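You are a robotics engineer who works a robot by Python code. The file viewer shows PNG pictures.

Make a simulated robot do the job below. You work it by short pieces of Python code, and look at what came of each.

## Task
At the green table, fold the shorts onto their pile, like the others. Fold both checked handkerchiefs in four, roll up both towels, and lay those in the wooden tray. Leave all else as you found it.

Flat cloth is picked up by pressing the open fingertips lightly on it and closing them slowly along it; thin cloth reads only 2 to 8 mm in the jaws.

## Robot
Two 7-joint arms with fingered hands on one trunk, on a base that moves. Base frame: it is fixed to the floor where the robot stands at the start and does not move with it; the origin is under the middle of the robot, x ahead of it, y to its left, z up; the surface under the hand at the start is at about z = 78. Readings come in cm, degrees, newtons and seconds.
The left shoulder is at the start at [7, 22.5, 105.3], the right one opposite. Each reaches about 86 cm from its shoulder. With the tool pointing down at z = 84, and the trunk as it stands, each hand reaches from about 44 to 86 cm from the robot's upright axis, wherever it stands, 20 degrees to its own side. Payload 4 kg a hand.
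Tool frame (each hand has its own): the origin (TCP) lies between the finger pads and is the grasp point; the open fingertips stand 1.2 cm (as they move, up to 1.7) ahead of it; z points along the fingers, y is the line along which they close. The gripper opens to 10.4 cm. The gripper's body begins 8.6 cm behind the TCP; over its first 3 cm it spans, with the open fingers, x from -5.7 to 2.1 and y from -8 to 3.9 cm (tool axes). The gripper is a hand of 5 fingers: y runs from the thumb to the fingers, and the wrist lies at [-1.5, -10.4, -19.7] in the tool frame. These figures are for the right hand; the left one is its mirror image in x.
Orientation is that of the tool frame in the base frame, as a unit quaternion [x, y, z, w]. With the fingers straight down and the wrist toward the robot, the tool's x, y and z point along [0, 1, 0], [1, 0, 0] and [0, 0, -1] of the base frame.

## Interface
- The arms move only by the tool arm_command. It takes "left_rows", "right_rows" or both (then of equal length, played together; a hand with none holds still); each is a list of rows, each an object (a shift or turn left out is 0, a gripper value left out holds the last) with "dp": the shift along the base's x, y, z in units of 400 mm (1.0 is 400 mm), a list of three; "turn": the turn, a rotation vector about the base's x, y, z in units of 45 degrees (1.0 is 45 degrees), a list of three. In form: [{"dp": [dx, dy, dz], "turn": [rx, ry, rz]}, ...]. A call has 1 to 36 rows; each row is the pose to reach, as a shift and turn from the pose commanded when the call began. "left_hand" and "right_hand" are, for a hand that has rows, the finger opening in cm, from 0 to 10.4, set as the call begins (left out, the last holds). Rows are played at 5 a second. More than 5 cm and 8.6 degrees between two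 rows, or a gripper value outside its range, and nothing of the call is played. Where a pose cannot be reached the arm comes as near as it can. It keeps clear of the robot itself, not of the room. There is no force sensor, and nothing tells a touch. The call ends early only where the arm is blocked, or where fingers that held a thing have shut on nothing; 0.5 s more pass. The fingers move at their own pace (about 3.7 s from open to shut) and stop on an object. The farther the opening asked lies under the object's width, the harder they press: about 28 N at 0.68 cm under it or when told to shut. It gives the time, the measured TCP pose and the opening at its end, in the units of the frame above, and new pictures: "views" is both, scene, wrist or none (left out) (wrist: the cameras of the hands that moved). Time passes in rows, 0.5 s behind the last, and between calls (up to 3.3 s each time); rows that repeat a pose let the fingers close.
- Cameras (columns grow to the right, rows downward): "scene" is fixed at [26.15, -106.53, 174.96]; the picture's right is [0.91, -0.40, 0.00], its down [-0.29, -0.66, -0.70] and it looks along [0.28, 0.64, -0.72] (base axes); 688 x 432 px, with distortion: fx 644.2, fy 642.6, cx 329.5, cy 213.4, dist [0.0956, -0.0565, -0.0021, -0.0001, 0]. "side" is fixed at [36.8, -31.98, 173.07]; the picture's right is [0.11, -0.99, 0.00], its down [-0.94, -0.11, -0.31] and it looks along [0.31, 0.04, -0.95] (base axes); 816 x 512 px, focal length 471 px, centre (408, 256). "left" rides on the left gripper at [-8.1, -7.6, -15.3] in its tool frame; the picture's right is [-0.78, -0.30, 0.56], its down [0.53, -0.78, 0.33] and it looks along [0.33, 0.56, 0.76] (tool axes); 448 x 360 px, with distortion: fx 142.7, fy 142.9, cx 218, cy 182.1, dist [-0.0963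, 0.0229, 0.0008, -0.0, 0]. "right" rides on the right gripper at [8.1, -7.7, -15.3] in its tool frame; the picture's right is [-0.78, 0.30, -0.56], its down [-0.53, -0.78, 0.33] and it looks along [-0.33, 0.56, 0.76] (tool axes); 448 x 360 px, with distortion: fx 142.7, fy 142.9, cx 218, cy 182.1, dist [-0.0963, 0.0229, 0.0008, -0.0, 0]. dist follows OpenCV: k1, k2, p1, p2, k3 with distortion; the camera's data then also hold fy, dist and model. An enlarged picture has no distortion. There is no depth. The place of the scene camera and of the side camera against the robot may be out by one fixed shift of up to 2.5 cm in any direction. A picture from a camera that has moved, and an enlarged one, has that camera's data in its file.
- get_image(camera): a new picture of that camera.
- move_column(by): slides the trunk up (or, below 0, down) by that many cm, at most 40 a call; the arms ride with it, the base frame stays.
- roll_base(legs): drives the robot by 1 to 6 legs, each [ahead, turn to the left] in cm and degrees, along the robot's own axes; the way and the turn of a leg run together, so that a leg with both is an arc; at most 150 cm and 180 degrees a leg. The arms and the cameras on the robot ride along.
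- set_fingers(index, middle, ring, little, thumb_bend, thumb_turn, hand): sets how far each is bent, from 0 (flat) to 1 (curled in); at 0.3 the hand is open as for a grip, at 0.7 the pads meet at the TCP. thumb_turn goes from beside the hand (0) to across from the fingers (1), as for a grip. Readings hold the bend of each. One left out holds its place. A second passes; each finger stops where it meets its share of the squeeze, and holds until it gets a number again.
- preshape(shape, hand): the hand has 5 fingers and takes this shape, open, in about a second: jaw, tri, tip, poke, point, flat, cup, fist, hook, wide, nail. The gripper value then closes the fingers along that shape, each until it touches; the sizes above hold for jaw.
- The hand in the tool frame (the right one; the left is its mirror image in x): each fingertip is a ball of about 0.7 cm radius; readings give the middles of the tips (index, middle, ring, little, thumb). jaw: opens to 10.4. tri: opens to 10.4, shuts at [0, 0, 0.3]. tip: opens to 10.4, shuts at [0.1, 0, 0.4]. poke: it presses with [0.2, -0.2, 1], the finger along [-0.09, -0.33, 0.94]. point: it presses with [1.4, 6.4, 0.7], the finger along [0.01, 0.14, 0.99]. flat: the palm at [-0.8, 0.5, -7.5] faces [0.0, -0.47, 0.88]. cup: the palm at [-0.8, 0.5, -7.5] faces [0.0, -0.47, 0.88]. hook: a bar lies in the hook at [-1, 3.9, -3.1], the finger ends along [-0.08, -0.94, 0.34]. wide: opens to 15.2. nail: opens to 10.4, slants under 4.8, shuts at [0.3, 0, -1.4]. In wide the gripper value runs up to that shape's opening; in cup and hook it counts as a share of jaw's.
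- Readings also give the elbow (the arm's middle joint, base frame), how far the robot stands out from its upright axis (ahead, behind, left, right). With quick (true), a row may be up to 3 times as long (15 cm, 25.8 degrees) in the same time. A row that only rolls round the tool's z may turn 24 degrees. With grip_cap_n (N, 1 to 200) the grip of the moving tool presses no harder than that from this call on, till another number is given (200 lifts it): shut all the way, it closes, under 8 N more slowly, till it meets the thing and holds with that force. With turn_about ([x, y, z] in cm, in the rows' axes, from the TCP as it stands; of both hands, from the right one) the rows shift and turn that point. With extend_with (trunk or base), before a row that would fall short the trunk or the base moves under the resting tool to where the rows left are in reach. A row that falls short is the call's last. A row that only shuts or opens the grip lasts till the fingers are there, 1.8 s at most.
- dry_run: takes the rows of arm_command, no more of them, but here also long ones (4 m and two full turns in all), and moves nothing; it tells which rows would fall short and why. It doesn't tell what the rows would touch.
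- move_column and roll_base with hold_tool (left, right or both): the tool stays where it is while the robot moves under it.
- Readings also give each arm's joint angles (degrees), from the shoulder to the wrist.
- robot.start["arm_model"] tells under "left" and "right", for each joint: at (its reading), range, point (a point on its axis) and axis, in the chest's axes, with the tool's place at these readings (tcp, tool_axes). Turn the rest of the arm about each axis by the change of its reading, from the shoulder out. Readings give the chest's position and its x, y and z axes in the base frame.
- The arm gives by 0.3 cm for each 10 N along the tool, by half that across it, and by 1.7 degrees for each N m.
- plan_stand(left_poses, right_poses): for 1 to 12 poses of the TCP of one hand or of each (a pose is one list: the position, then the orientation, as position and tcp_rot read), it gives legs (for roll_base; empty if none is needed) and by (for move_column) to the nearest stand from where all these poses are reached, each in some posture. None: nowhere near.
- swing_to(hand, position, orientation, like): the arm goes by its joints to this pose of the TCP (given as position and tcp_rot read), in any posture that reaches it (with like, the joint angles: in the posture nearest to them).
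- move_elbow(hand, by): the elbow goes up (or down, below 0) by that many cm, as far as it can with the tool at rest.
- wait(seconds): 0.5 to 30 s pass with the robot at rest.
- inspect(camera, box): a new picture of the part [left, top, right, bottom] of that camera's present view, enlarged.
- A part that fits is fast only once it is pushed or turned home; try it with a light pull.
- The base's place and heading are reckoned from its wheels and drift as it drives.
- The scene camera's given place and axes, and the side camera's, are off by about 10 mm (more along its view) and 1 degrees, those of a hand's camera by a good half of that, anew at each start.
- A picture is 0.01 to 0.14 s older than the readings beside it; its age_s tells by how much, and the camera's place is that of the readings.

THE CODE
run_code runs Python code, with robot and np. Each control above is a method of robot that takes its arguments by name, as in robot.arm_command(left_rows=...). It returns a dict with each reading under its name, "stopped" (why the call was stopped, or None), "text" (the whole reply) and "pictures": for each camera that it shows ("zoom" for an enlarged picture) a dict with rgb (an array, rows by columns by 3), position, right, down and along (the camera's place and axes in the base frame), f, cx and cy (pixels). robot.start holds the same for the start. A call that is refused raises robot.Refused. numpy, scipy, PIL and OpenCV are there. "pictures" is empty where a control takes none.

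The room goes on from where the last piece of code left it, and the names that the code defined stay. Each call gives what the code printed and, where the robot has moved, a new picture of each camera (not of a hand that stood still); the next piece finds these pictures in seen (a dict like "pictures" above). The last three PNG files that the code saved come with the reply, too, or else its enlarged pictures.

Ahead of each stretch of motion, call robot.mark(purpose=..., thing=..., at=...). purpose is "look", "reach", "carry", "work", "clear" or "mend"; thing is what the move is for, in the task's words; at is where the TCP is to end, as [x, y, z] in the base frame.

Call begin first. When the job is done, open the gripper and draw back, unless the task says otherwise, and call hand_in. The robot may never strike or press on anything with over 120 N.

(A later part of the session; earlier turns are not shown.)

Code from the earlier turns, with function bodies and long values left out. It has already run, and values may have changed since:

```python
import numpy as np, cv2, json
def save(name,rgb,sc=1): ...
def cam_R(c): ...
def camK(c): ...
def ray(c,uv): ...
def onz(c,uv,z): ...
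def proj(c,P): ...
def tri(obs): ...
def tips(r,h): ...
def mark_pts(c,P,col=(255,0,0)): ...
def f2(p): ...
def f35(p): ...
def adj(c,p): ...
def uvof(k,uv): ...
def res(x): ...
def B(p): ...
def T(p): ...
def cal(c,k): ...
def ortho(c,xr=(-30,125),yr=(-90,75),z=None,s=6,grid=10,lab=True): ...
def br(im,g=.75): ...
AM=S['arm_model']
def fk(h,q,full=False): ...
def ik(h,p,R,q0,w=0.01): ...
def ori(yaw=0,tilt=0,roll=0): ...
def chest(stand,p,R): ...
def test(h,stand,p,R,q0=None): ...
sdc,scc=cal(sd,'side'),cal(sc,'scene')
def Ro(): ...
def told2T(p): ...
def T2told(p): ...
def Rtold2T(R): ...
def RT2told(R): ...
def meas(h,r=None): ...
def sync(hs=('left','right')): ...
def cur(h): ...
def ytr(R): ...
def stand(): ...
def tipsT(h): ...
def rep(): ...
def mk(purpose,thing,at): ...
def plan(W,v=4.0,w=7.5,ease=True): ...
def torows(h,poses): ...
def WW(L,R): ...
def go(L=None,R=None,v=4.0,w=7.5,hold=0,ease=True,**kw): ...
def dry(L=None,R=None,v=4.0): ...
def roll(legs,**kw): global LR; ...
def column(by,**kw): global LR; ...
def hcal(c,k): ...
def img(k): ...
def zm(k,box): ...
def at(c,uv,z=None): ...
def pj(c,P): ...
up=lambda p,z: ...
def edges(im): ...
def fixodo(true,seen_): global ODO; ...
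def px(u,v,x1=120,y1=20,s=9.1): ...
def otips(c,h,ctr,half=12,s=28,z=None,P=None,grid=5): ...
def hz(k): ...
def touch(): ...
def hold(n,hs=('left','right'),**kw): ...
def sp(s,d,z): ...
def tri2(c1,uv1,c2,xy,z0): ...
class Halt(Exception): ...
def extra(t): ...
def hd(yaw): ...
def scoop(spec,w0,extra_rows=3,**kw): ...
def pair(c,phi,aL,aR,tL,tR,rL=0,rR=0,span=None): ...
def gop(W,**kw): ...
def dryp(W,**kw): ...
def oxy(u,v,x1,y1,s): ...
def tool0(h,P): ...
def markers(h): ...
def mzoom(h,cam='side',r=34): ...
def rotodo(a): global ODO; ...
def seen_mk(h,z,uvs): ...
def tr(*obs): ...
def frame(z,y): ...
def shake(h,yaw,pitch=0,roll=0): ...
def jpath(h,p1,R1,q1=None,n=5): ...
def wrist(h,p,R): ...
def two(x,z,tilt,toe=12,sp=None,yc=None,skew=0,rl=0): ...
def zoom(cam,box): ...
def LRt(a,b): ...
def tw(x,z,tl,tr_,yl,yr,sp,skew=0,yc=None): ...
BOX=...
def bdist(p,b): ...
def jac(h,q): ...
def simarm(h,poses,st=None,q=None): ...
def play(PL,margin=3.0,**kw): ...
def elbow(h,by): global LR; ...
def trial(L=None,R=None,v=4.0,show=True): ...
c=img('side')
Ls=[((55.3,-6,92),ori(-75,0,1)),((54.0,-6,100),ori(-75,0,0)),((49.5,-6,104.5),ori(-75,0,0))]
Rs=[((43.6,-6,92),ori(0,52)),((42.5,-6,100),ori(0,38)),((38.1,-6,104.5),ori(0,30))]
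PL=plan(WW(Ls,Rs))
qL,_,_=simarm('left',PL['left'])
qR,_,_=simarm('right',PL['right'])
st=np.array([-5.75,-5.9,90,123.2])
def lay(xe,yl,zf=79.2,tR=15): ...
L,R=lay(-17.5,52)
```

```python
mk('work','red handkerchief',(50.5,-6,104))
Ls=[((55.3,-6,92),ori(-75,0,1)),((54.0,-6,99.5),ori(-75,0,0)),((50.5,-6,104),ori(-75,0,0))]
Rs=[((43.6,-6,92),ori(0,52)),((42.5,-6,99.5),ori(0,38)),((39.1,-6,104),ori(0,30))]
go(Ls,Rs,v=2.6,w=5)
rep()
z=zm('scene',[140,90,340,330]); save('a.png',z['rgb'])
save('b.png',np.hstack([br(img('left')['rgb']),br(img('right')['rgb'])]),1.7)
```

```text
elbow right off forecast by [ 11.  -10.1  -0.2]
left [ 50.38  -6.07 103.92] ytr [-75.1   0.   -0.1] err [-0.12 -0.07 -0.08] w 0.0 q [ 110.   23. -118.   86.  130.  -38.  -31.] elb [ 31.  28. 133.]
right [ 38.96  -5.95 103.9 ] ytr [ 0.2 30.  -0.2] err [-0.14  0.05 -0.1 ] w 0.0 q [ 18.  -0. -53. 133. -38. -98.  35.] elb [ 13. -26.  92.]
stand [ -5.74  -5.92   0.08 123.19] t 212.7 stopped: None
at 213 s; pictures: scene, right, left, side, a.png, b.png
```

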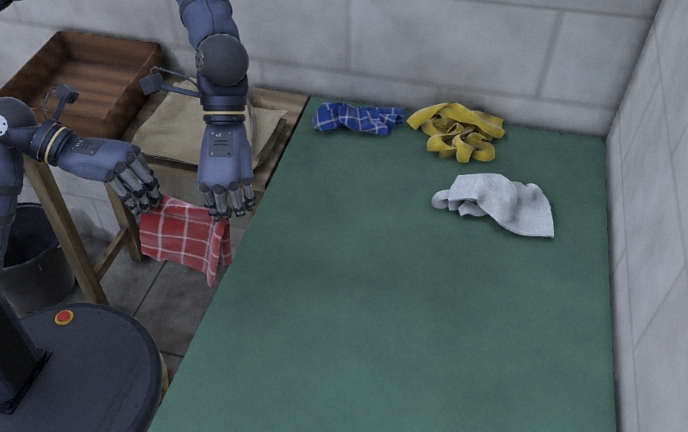

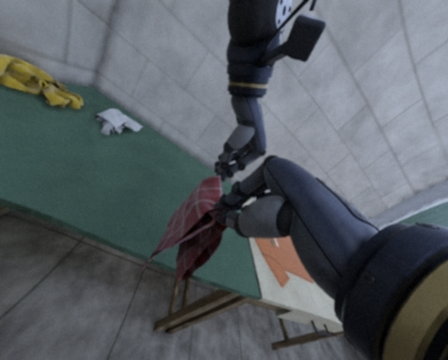

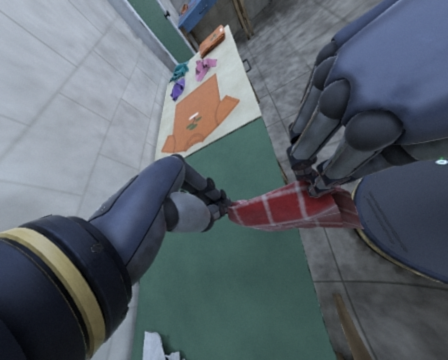

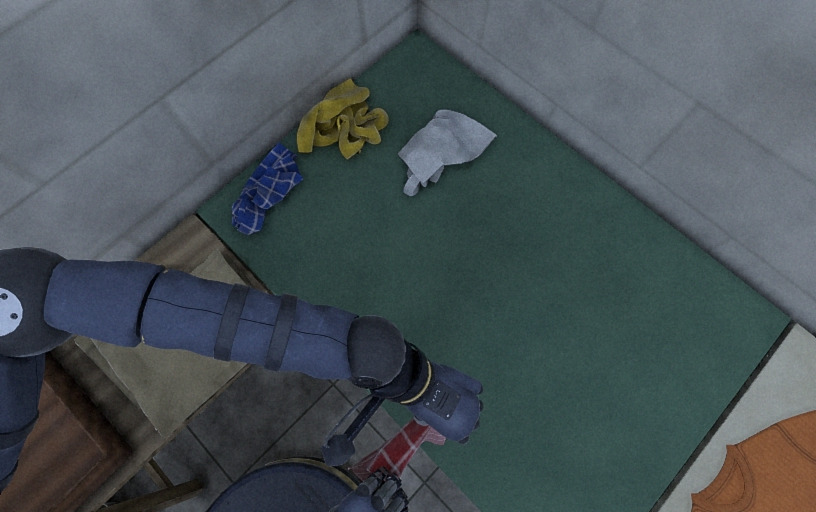

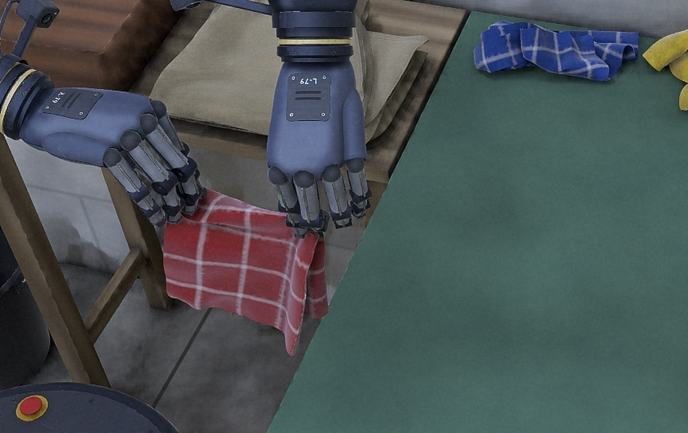

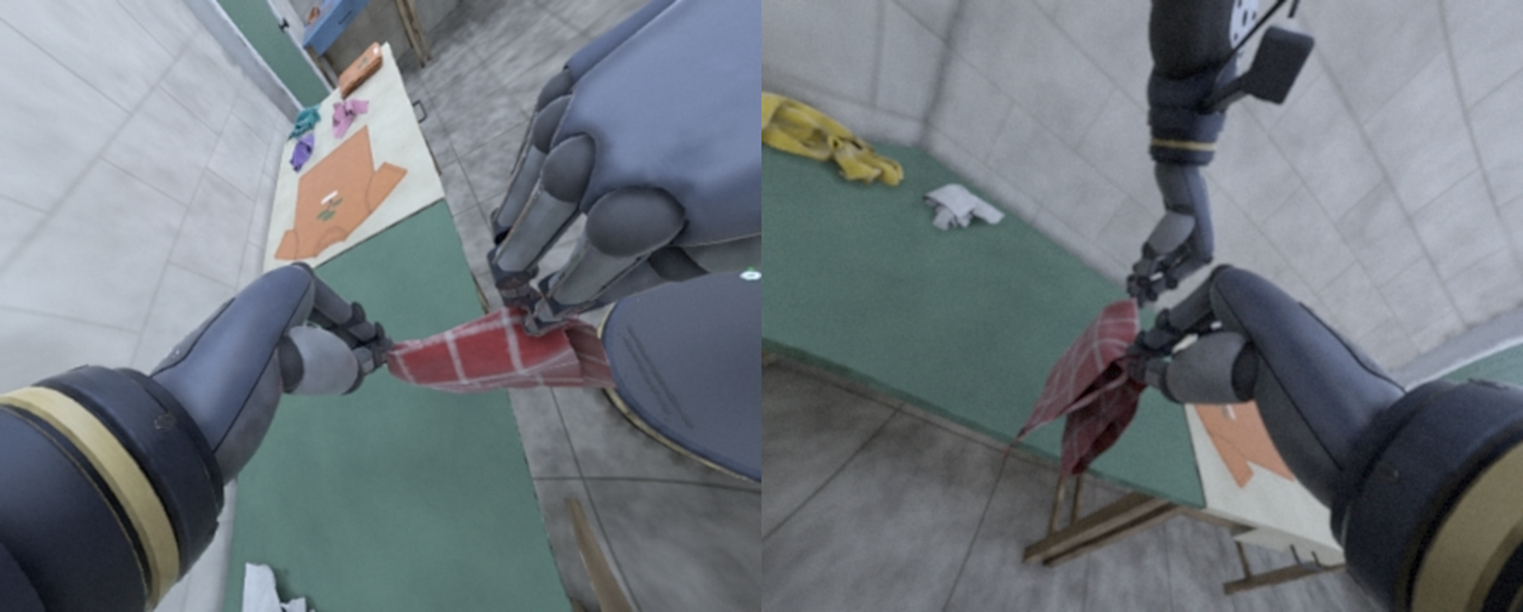

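```python
z1=zm('scene',[115,175,265,300]); z2=zm('right',[130,150,280,300]); z3=zm('left',[200,140,380,280]); z4=zm('side',[330,390,490,500])
save('a.png',br(z1['rgb']),1.6); save('b.png',np.hstack([cv2.resize(br(z2['rgb']),(700,700)),cv2.resize(br(z3['rgb']),(900,700))])); save('c.png',br(z4['rgb']),1.3)
```

```text
at 214 s; pictures: a.png, b.png, c.png
```

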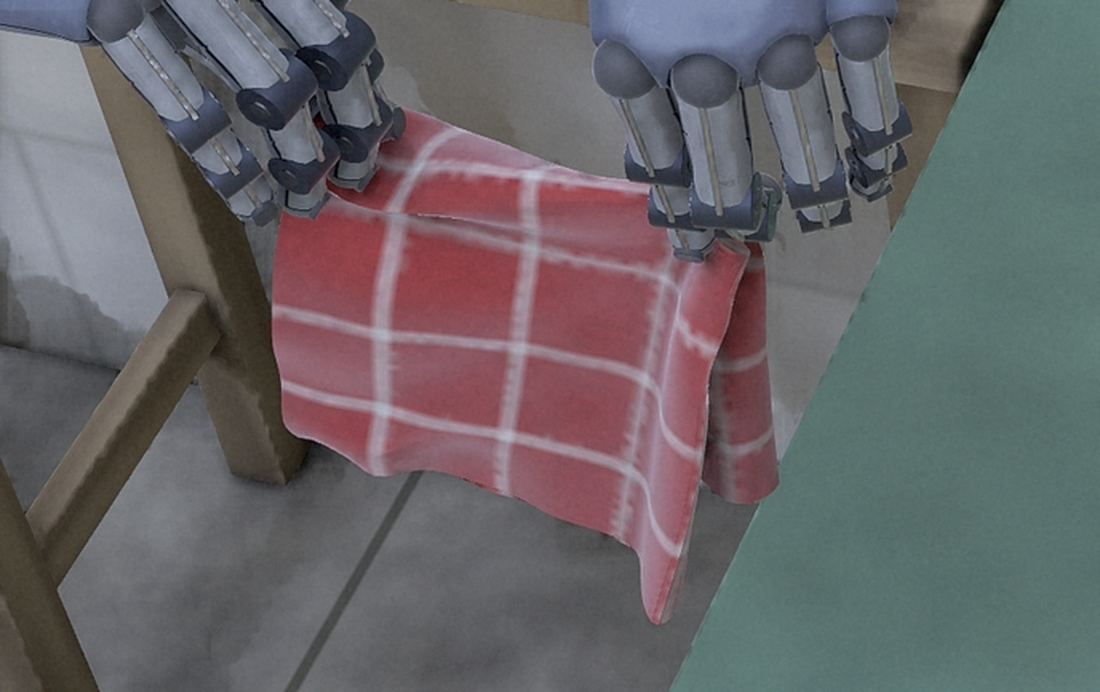

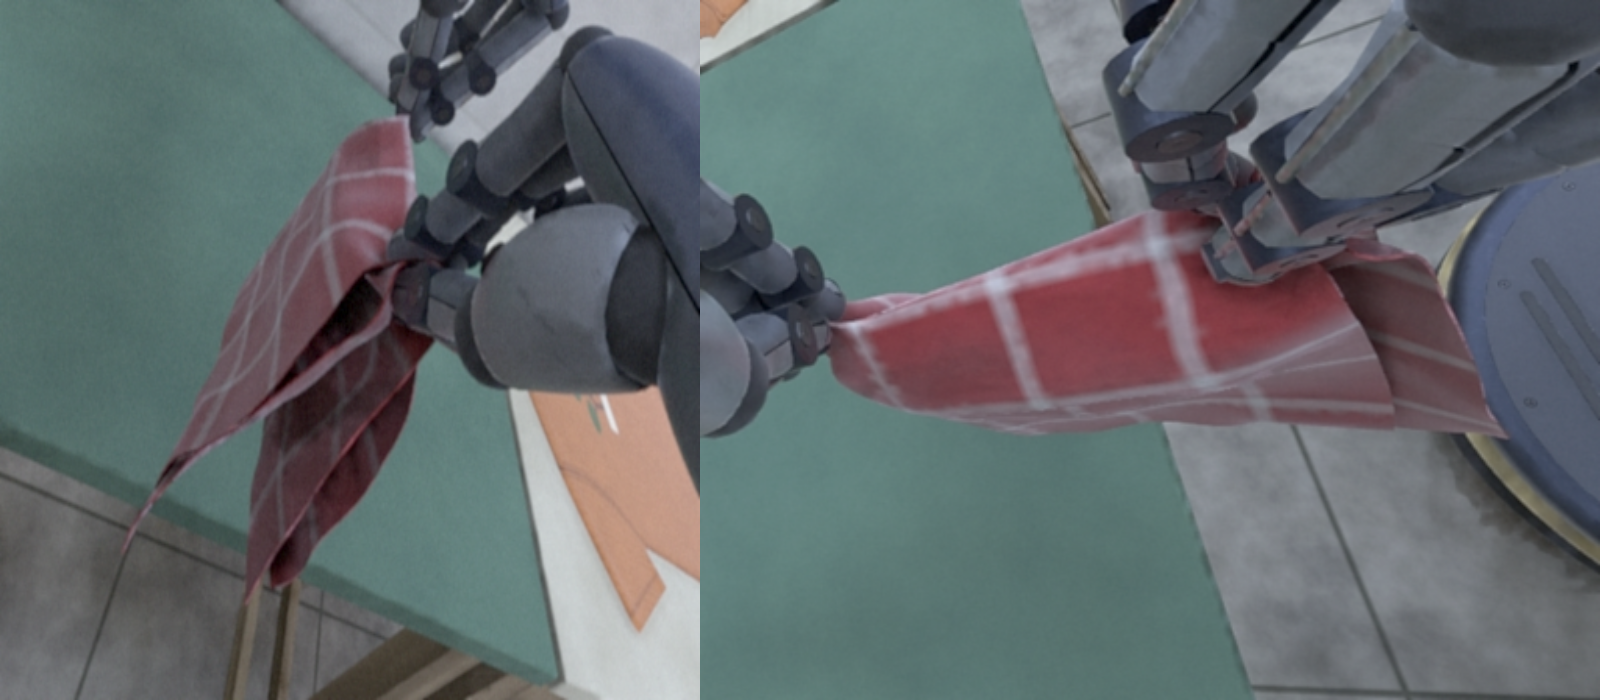

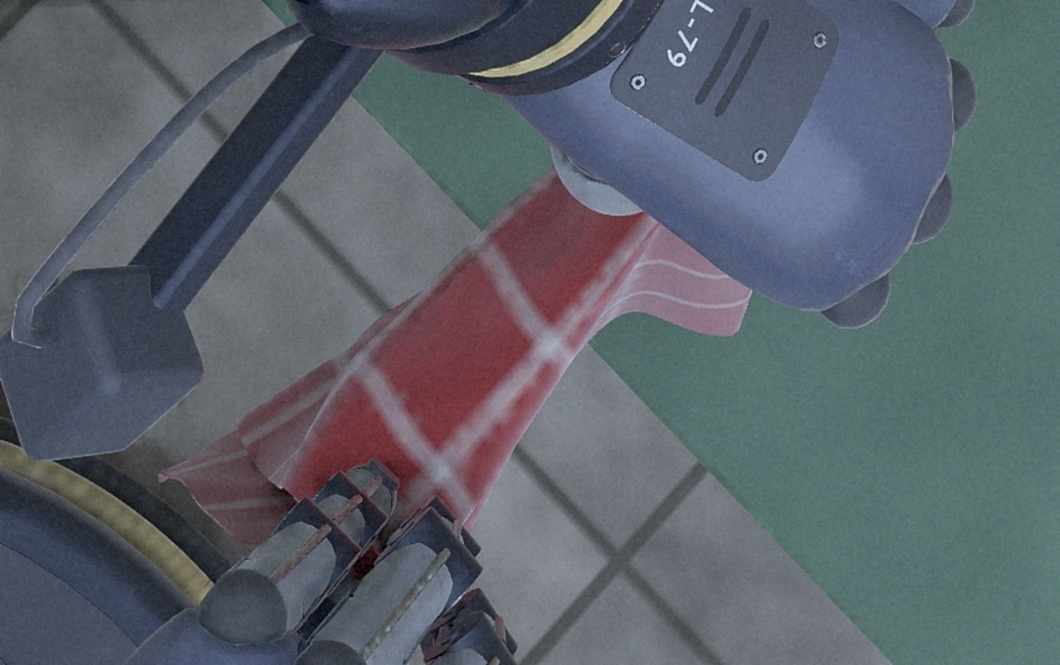

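```python
tr((z1,(657/1.6,622/1.6)),(z4,(740/1.3,333/1.3)))
s2=z2['rgb'].shape; print(s2)
tr((z2,(122/700*s2[1],555/700*s2[0])),(z4,(160/1.3,478/1.3)))
cams={k:v for k,v in globals().items() if isinstance(v,dict) and 'rgb' in v and 'along' in v}
for k,v in cams.items(): print(k,v['rgb'].shape,T(v['position']).round(),(T(np.array(v['along'])*10)-T(np.zeros(3))).round(),round(v['f']))
```

```text
[ 47.89 -10.21  89.51] [0.04 0.04]
(358, 448, 3)
[34.77 -1.77 92.3 ] [0.09 0.09]
sd (512, 816, 3) [ 49.  -2. 173.] [ 2.  2. -9.] 471
sc (432, 688, 3) [ 87. -67. 175.] [-2.  7. -7.] 644
z1 (433, 688, 3) [ 84. -68. 175.] [-2.  7. -7.] 2232
z2 (358, 448, 3) [ 25.   2. 113.] [ 9. -3. -4.] 316
z3 (358, 448, 3) [ 41.  -1. 119.] [ 5. -4. -8.] 322
z4 (512, 816, 3) [ 47.  -3. 173.] [ 2.  2. -9.] 2192
z (433, 688, 3) [ 84. -68. 175.] [-2.  7. -7.] 1164
c (512, 816, 3) [ 47.  -3. 173.] [ 2.  2. -9.] 471
d (433, 688, 3) [ 87. -67. 175.] [-2.  7. -7.] 1804
sdc (512, 816, 3) [ 47.  -3. 173.] [ 2.  2. -9.] 471
scc (432, 688, 3) [ 84. -68. 175.] [-2.  7. -7.] 644
REF (512, 816, 3) [ 47.  -3. 173.] [ 2.  2. -9.] 471
cl (360, 448, 3) [104. -12. 100.] [ 3.  6. -7.] 143
cr (360, 448, 3) [ 87. -29. 100.] [ 5. -4. -8.] 143
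za (433, 688, 3) [ 84. -68. 175.] [-2.  7. -7.] 2539
zb (433, 688, 3) [ 84. -68. 175.] [-2.  7. -7.] 2518
zs (512, 816, 3) [ 47.  -3. 173.] [ 2.  2. -9.] 1854
zr (358, 448, 3) [ 27. -13.  97.] [ 9. -2. -4.] 213
zc (433, 688, 3) [ 84. -68. 175.] [-2.  7. -7.] 1268
z_ (512, 816, 3) [ 49.  -2. 173.] [ 2.  2. -9.] 3202
zl (358, 448, 3) [27.  1. 98.] [ 9.  2. -5.] 213
za_ (358, 448, 3) [36. 23. 91.] [ 9.  3. -3.] 278
zb_ (358, 448, 3) [36. 23. 91.] [ 9.  3. -3.] 278
zt (433, 688, 3) [ 84. -68. 175.] [-2.  7. -7.] 2007
zt2 (512, 816, 3) [ 47.  -3. 173.] [ 2.  2. -9.] 1256
at 214 s; pictures: none, as the robot has not moved
```

```python
mk('carry','red handkerchief',(-1.5,52,80.3))
roll([[0,75]])
rep()
save('b.png',np.hstack([br(img('left')['rgb']),br(img('right')['rgb'])]),1.7)
```

```text
left [  8.71  48.39 103.96] ytr [ 0.2  0.  -0.3] err [0. 0. 0.] w 0.0 q [ 109.   23. -118.   86.  130.  -38.  -31.] elb [-29.  38. 133.]
right [  5.67  37.38 103.95] ytr [75.4 30.  -0.2] err [0. 0. 0.] w 0.0 q [ 18.  -1. -53. 133. -38. -98.  35.] elb [19.  7. 92.]
stand [ -5.71  -5.9   75.38 123.19] t 217.5 stopped: None
at 218 s; pictures: scene, right, left, side, b.png
```

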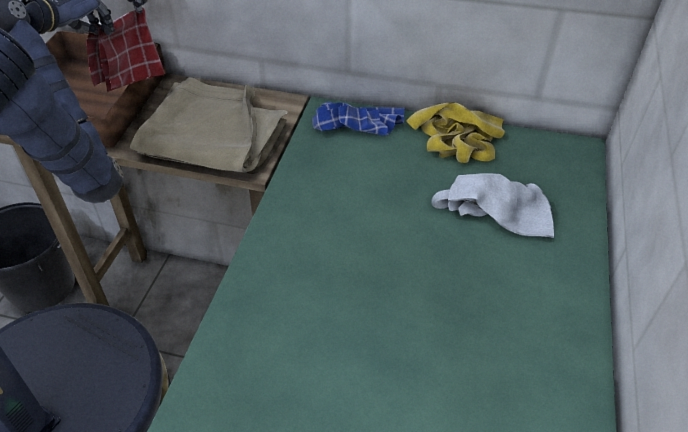

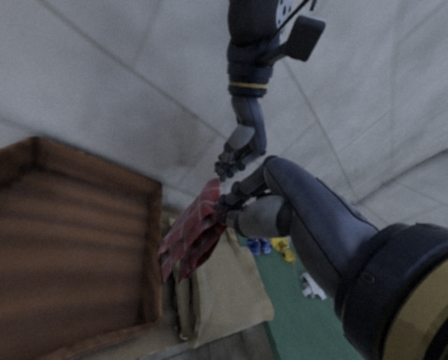

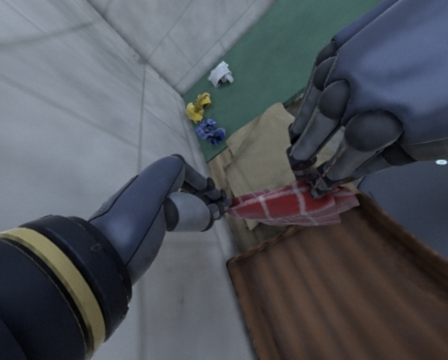

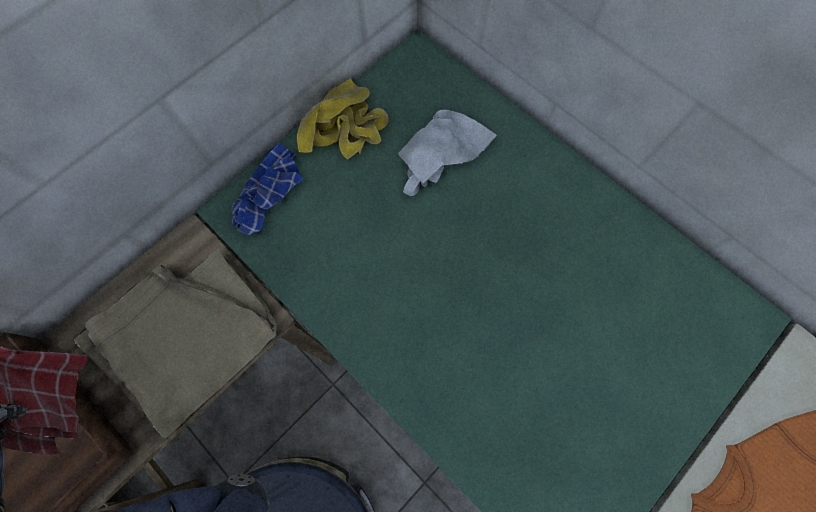

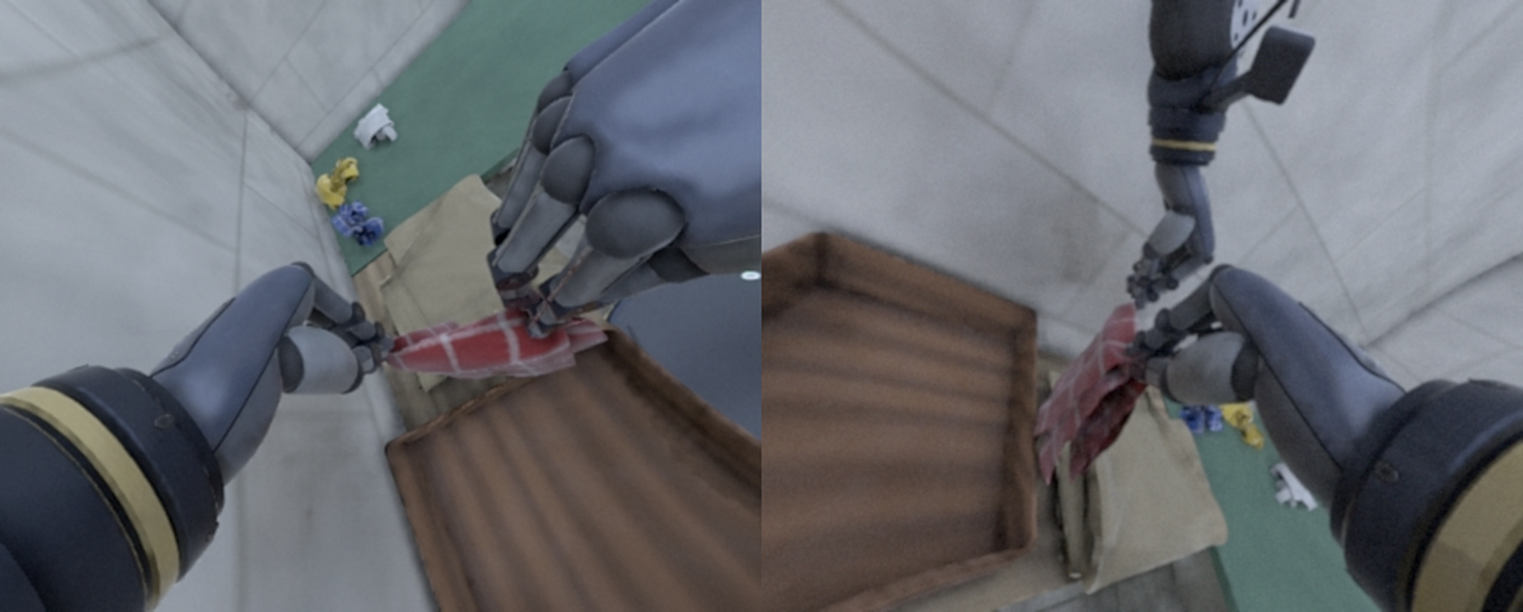

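```python
cl=img('left'); cr=img('right')
a=ortho(cl,(-35,20),(15,70),z=86.4,s=14,grid=5); b=ortho(cr,(-35,20),(15,70),z=86.4,s=14,grid=5)
save('a.png',np.hstack([a,b]))
z1=zm('scene',[60,0,200,110]); save('b.png',br(z1['rgb']),1.4)
o=ortho(scc,(-35,20),(15,70),z=86.4,s=14,grid=5); save('c.png',o)
```

```text
at 220 s; pictures: a.png, b.png, c.png
```

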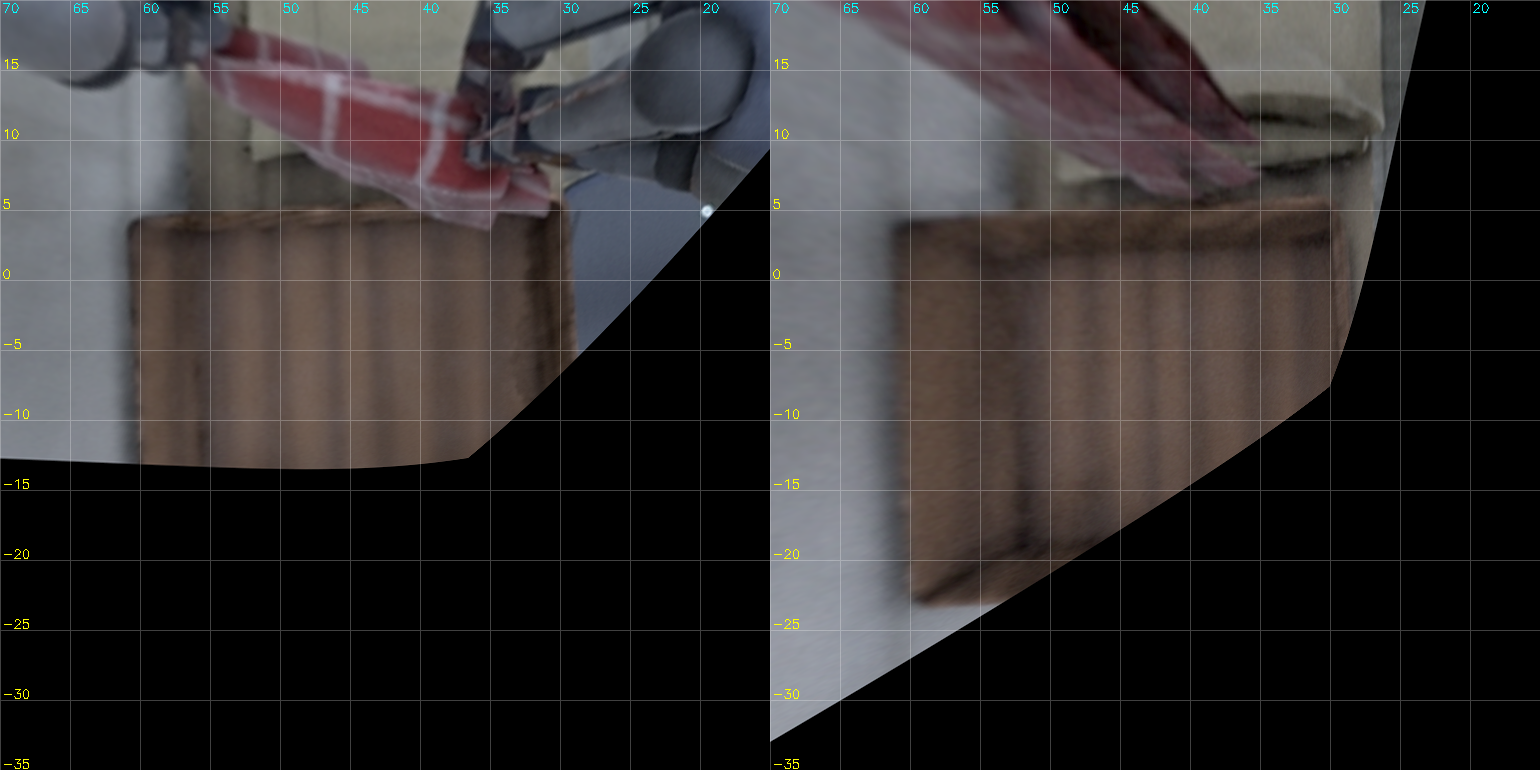

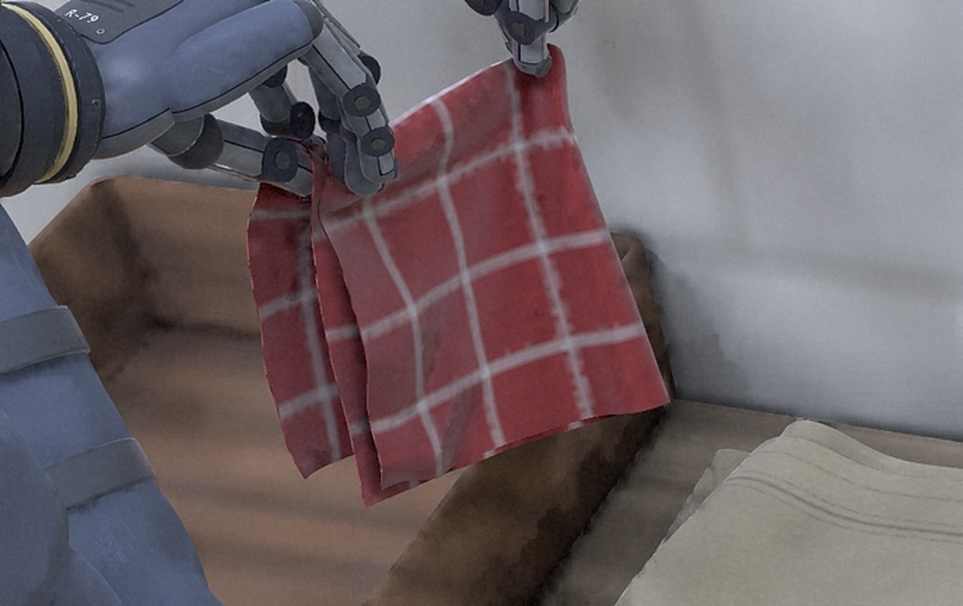

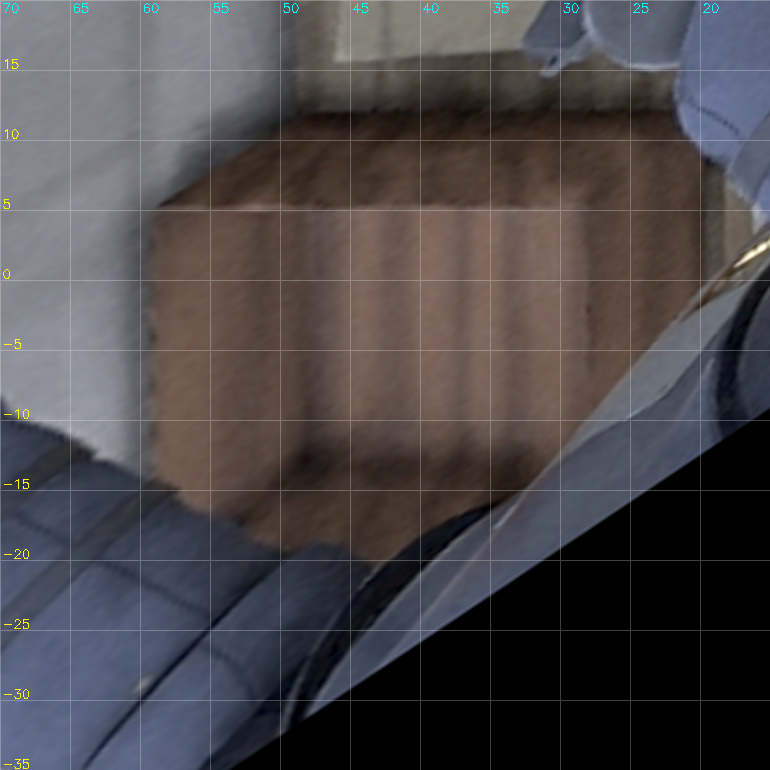

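```python
TC=np.array([-8.7,44.8]); TA=2.4
def tf(u,v,z): return np.r_[TC+u*hd(TA)[:2]+v*hd(TA+90)[:2],z]
def trayset(c,a):
    global TC,TA
    TC=np.array(c,float);TA=a
def layp(u,z,tR,v=6.8,sp=11.3): return (tf(u,v,z),ori(TA+15,0)),(tf(u,v-sp,z),ori(TA+90,tR))
W=[layp(9.8,101.5,27),layp(9.5,94.5,24)]
W2=[layp(6.0,91.3,22),layp(0,85.6,18),layp(-5.8,80.5,14)]
trial([w[0] for w in W+W2],[w[1] for w in W+W2],v=2.5)
```

```text
16 rows: every row is in reach
    left [  84.   50. -124.   88.  121.  -19.  -48.] [-44.  34. 120.] (np.float64(4.6), 'wrist/wallL', 2)
    right [ 12. -13. -62.  85. -33. -67.  50.] [11.  5. 92.] (np.float64(4.2), 'cam/tray', 15)
at 220 s; pictures: scene, side
```

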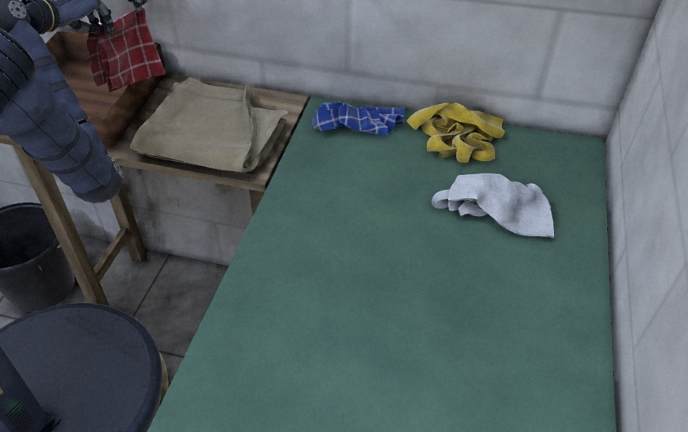

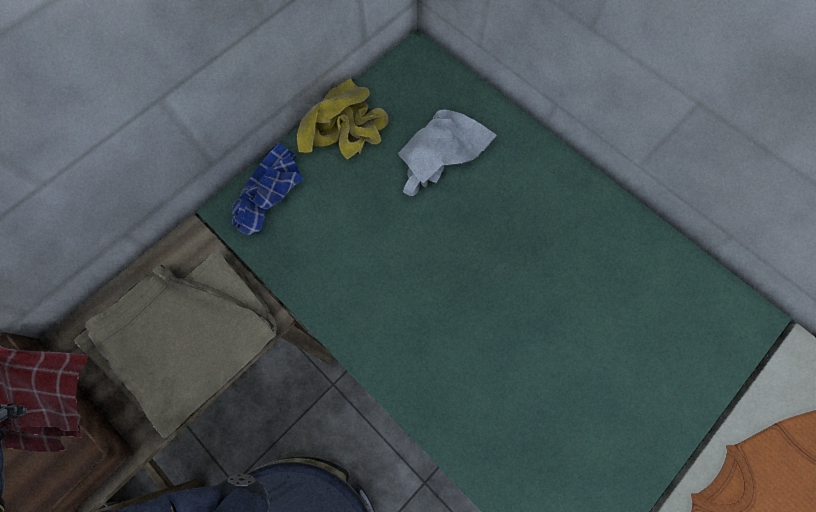

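```python
gop(W,v=2.2,w=5)
rep()
cl=img('left'); cr=img('right')
save('b.png',np.hstack([br(cl['rgb']),br(cr['rgb'])]),1.7)
print(pj(cr,np.array([[-44,60,120],[-35,60,100],[-44,34,120.]])))
```

```text
elbow right off forecast by [2.9 2.  1.3]
left [ 0.55 51.97 94.49] ytr [17.5  0.2  0. ] err [ 0.05 -0.02 -0.01] w 0.0 q [ 103.   33. -125.   92.  108.  -25.  -10.] elb [-35.  38. 129.]
right [ 0.99 40.72 94.46] ytr [92.4 24.1 -0.1] err [ 0.01  0.02 -0.04] w 0.0 q [ 21.   9. -56. 121. -18. -79.  42.] elb [25.  7. 93.]
stand [ -5.75  -5.92  75.38 123.29] t 222.0 stopped: None
[[ -7923.16 -22373.34]
 [    70.47    -14.93]
 [-10000.   -10000.  ]]
at 222 s; pictures: scene, right, left, side, b.png
```

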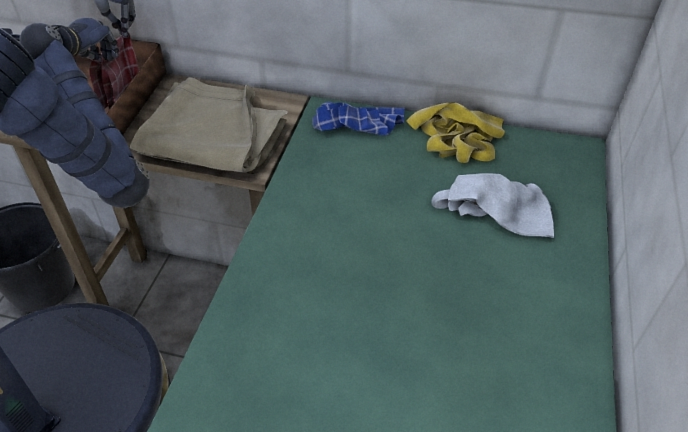

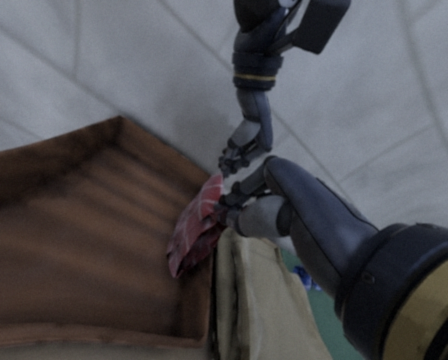

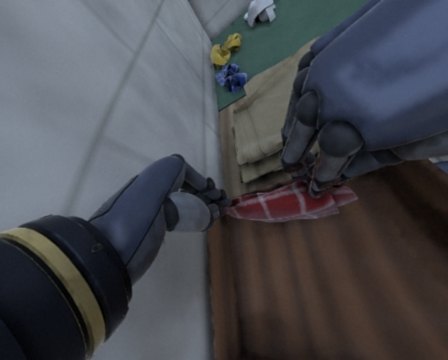

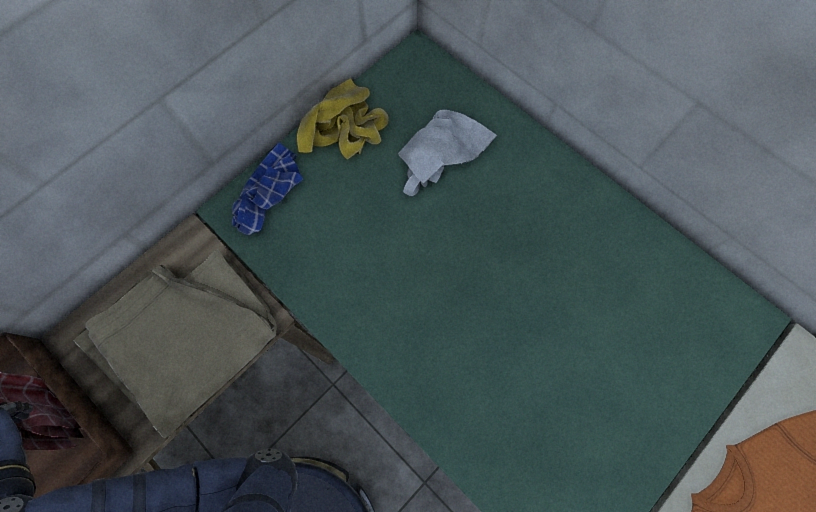

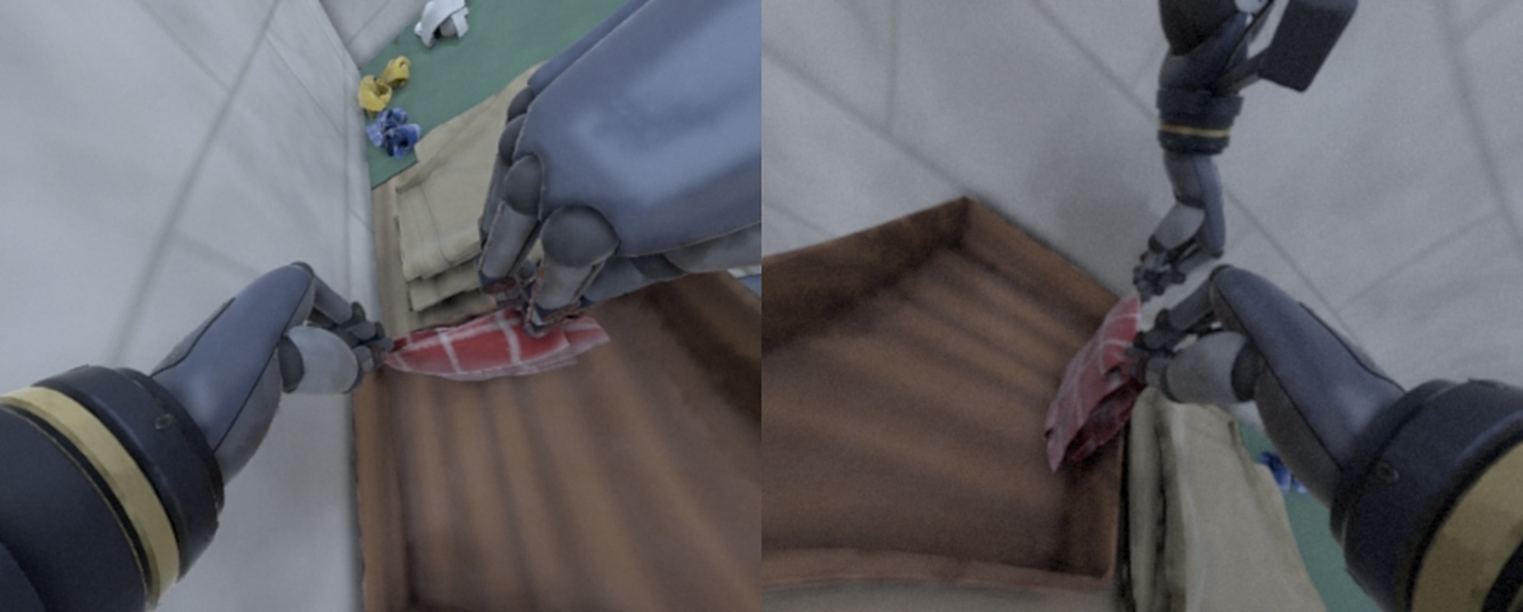

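```python
gop(W2,v=2.0,w=5)
rep()
cl=img('left'); cr=img('right')
save('b.png',np.hstack([br(cl['rgb']),br(cr['rgb'])]),1.7)
z1=zm('scene',[0,10,180,150]); save('a.png',br(z1['rgb']),1.4)
z4=zm('side',[0,330,200,512]); save('c.png',br(z4['rgb']),1.2)
```

```text
elbow right off forecast by [3.4 5.5 2.2]
left [-14.63  51.3   80.81] ytr [17.5  0.5 -0.1] err [ 0.15 -0.05  0.31] w 0.0 q [  80.   52. -118.   88.  116.  -21.  -44.] elb [-45.  33. 119.]
right [-14.32  40.08  80.61] ytr [92.3 14.2  0.1] err [-0.01  0.02  0.11] w 0.0 q [ 29.  -7. -80.  85. -19. -76.  68.] elb [16. 12. 95.]
stand [ -5.72  -6.02  75.28 123.2 ] t 225.9 stopped: None
at 226 s; pictures: scene, right, left, side, b.png, a.png, c.png
```

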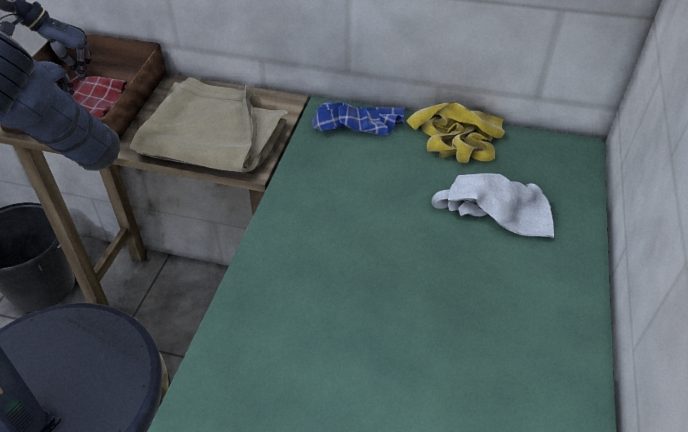

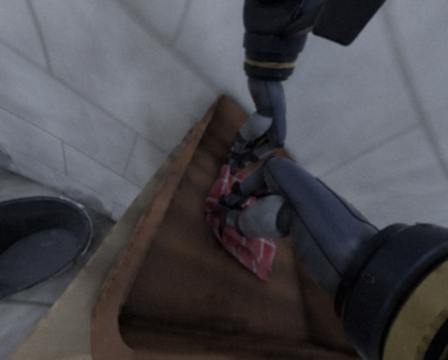

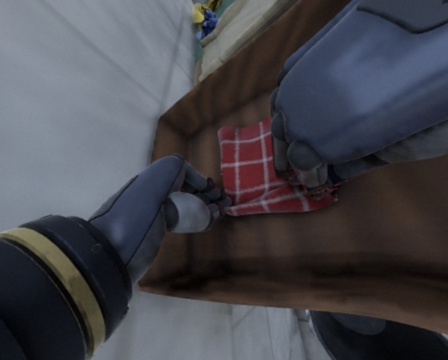

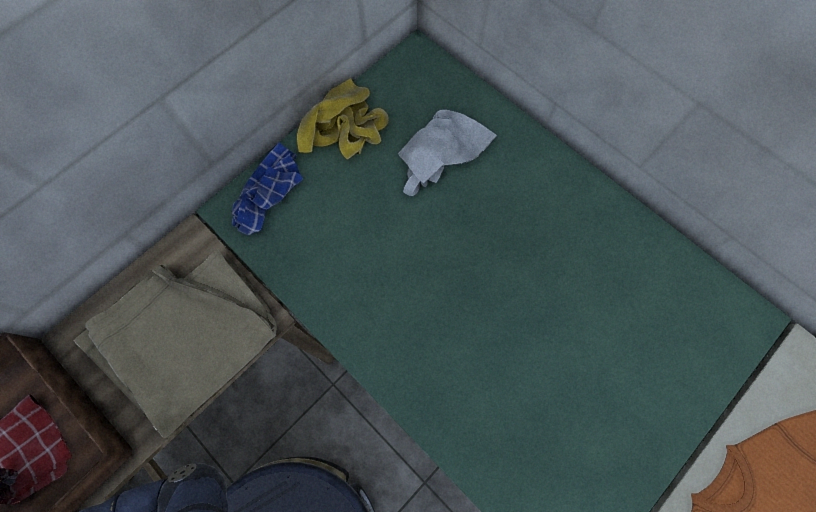

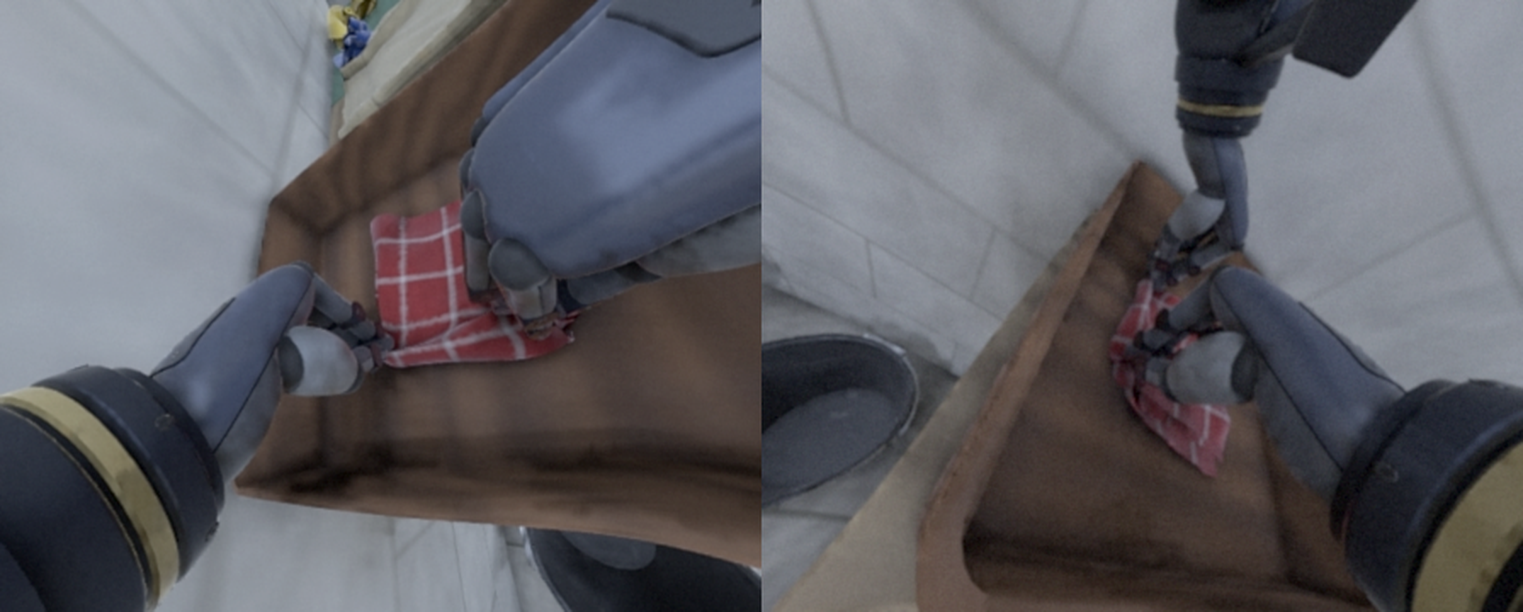

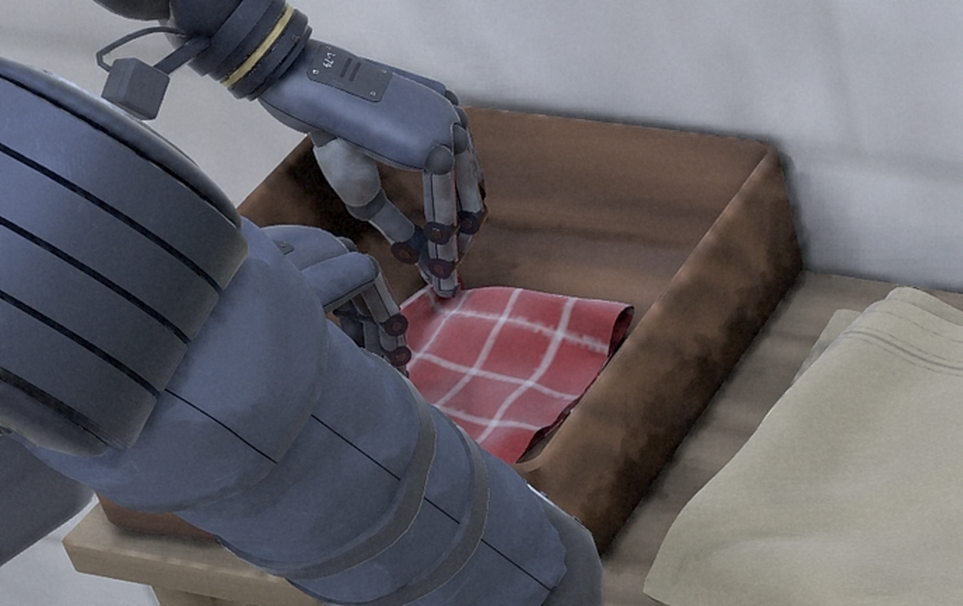

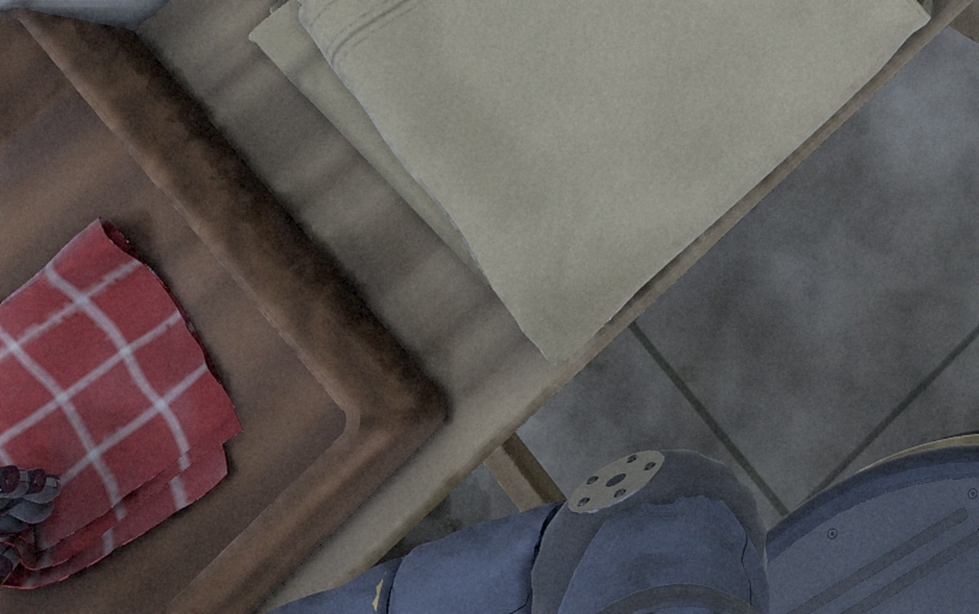

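```python
mk('clear','red handkerchief',(-14,46,92))
pL,RL=cur('left'); pR,RR=cur('right')
dz=np.array([0,0,1.]); bk=-hd(TA+90)
PL={'left':[(pL+dz*a,RL) for a in (.4,.6,.7,.8,.9,1.4,2.5,4,5)],
    'right':[(pR+dz*a+bk*b,RR) for a,b in ((.3,0),(.4,0),(.5,.1),(.6,.4),(.7,.8),(1.3,1.1),(2.5,1.2),(4,1.2),(5,1.2))]}
play(PL,lh=2.4,rh=2.4,margin=2)
rep()
cl=img('left'); cr=img('right')
save('b.png',np.hstack([br(cl['rgb']),br(cr['rgb'])]),1.7)
z1=zm('scene',[0,10,180,150]); save('a.png',br(z1['rgb']),1.4)
```

```text
elbow right off forecast by [1.7 3.8 2.6]
left [-14.83  51.35  85.47] ytr [17.5  0.2  0. ] err [-0.05 -0.   -0.03] w 2.59 q [  88.   55. -120.   94.  112.  -25.  -38.] elb [-46.  33. 122.]
right [-14.31  38.85  85.57] ytr [92.5 14.1  0.2] err [-0.06 -0.01  0.07] w 2.41 q [ 40.  -6. -86.  94. -10. -86.  74.] elb [18. 17. 98.]
stand [ -5.78  -5.9   75.38 123.15] t 228.1 stopped: None
at 228 s; pictures: scene, right, left, side, b.png, a.png
```

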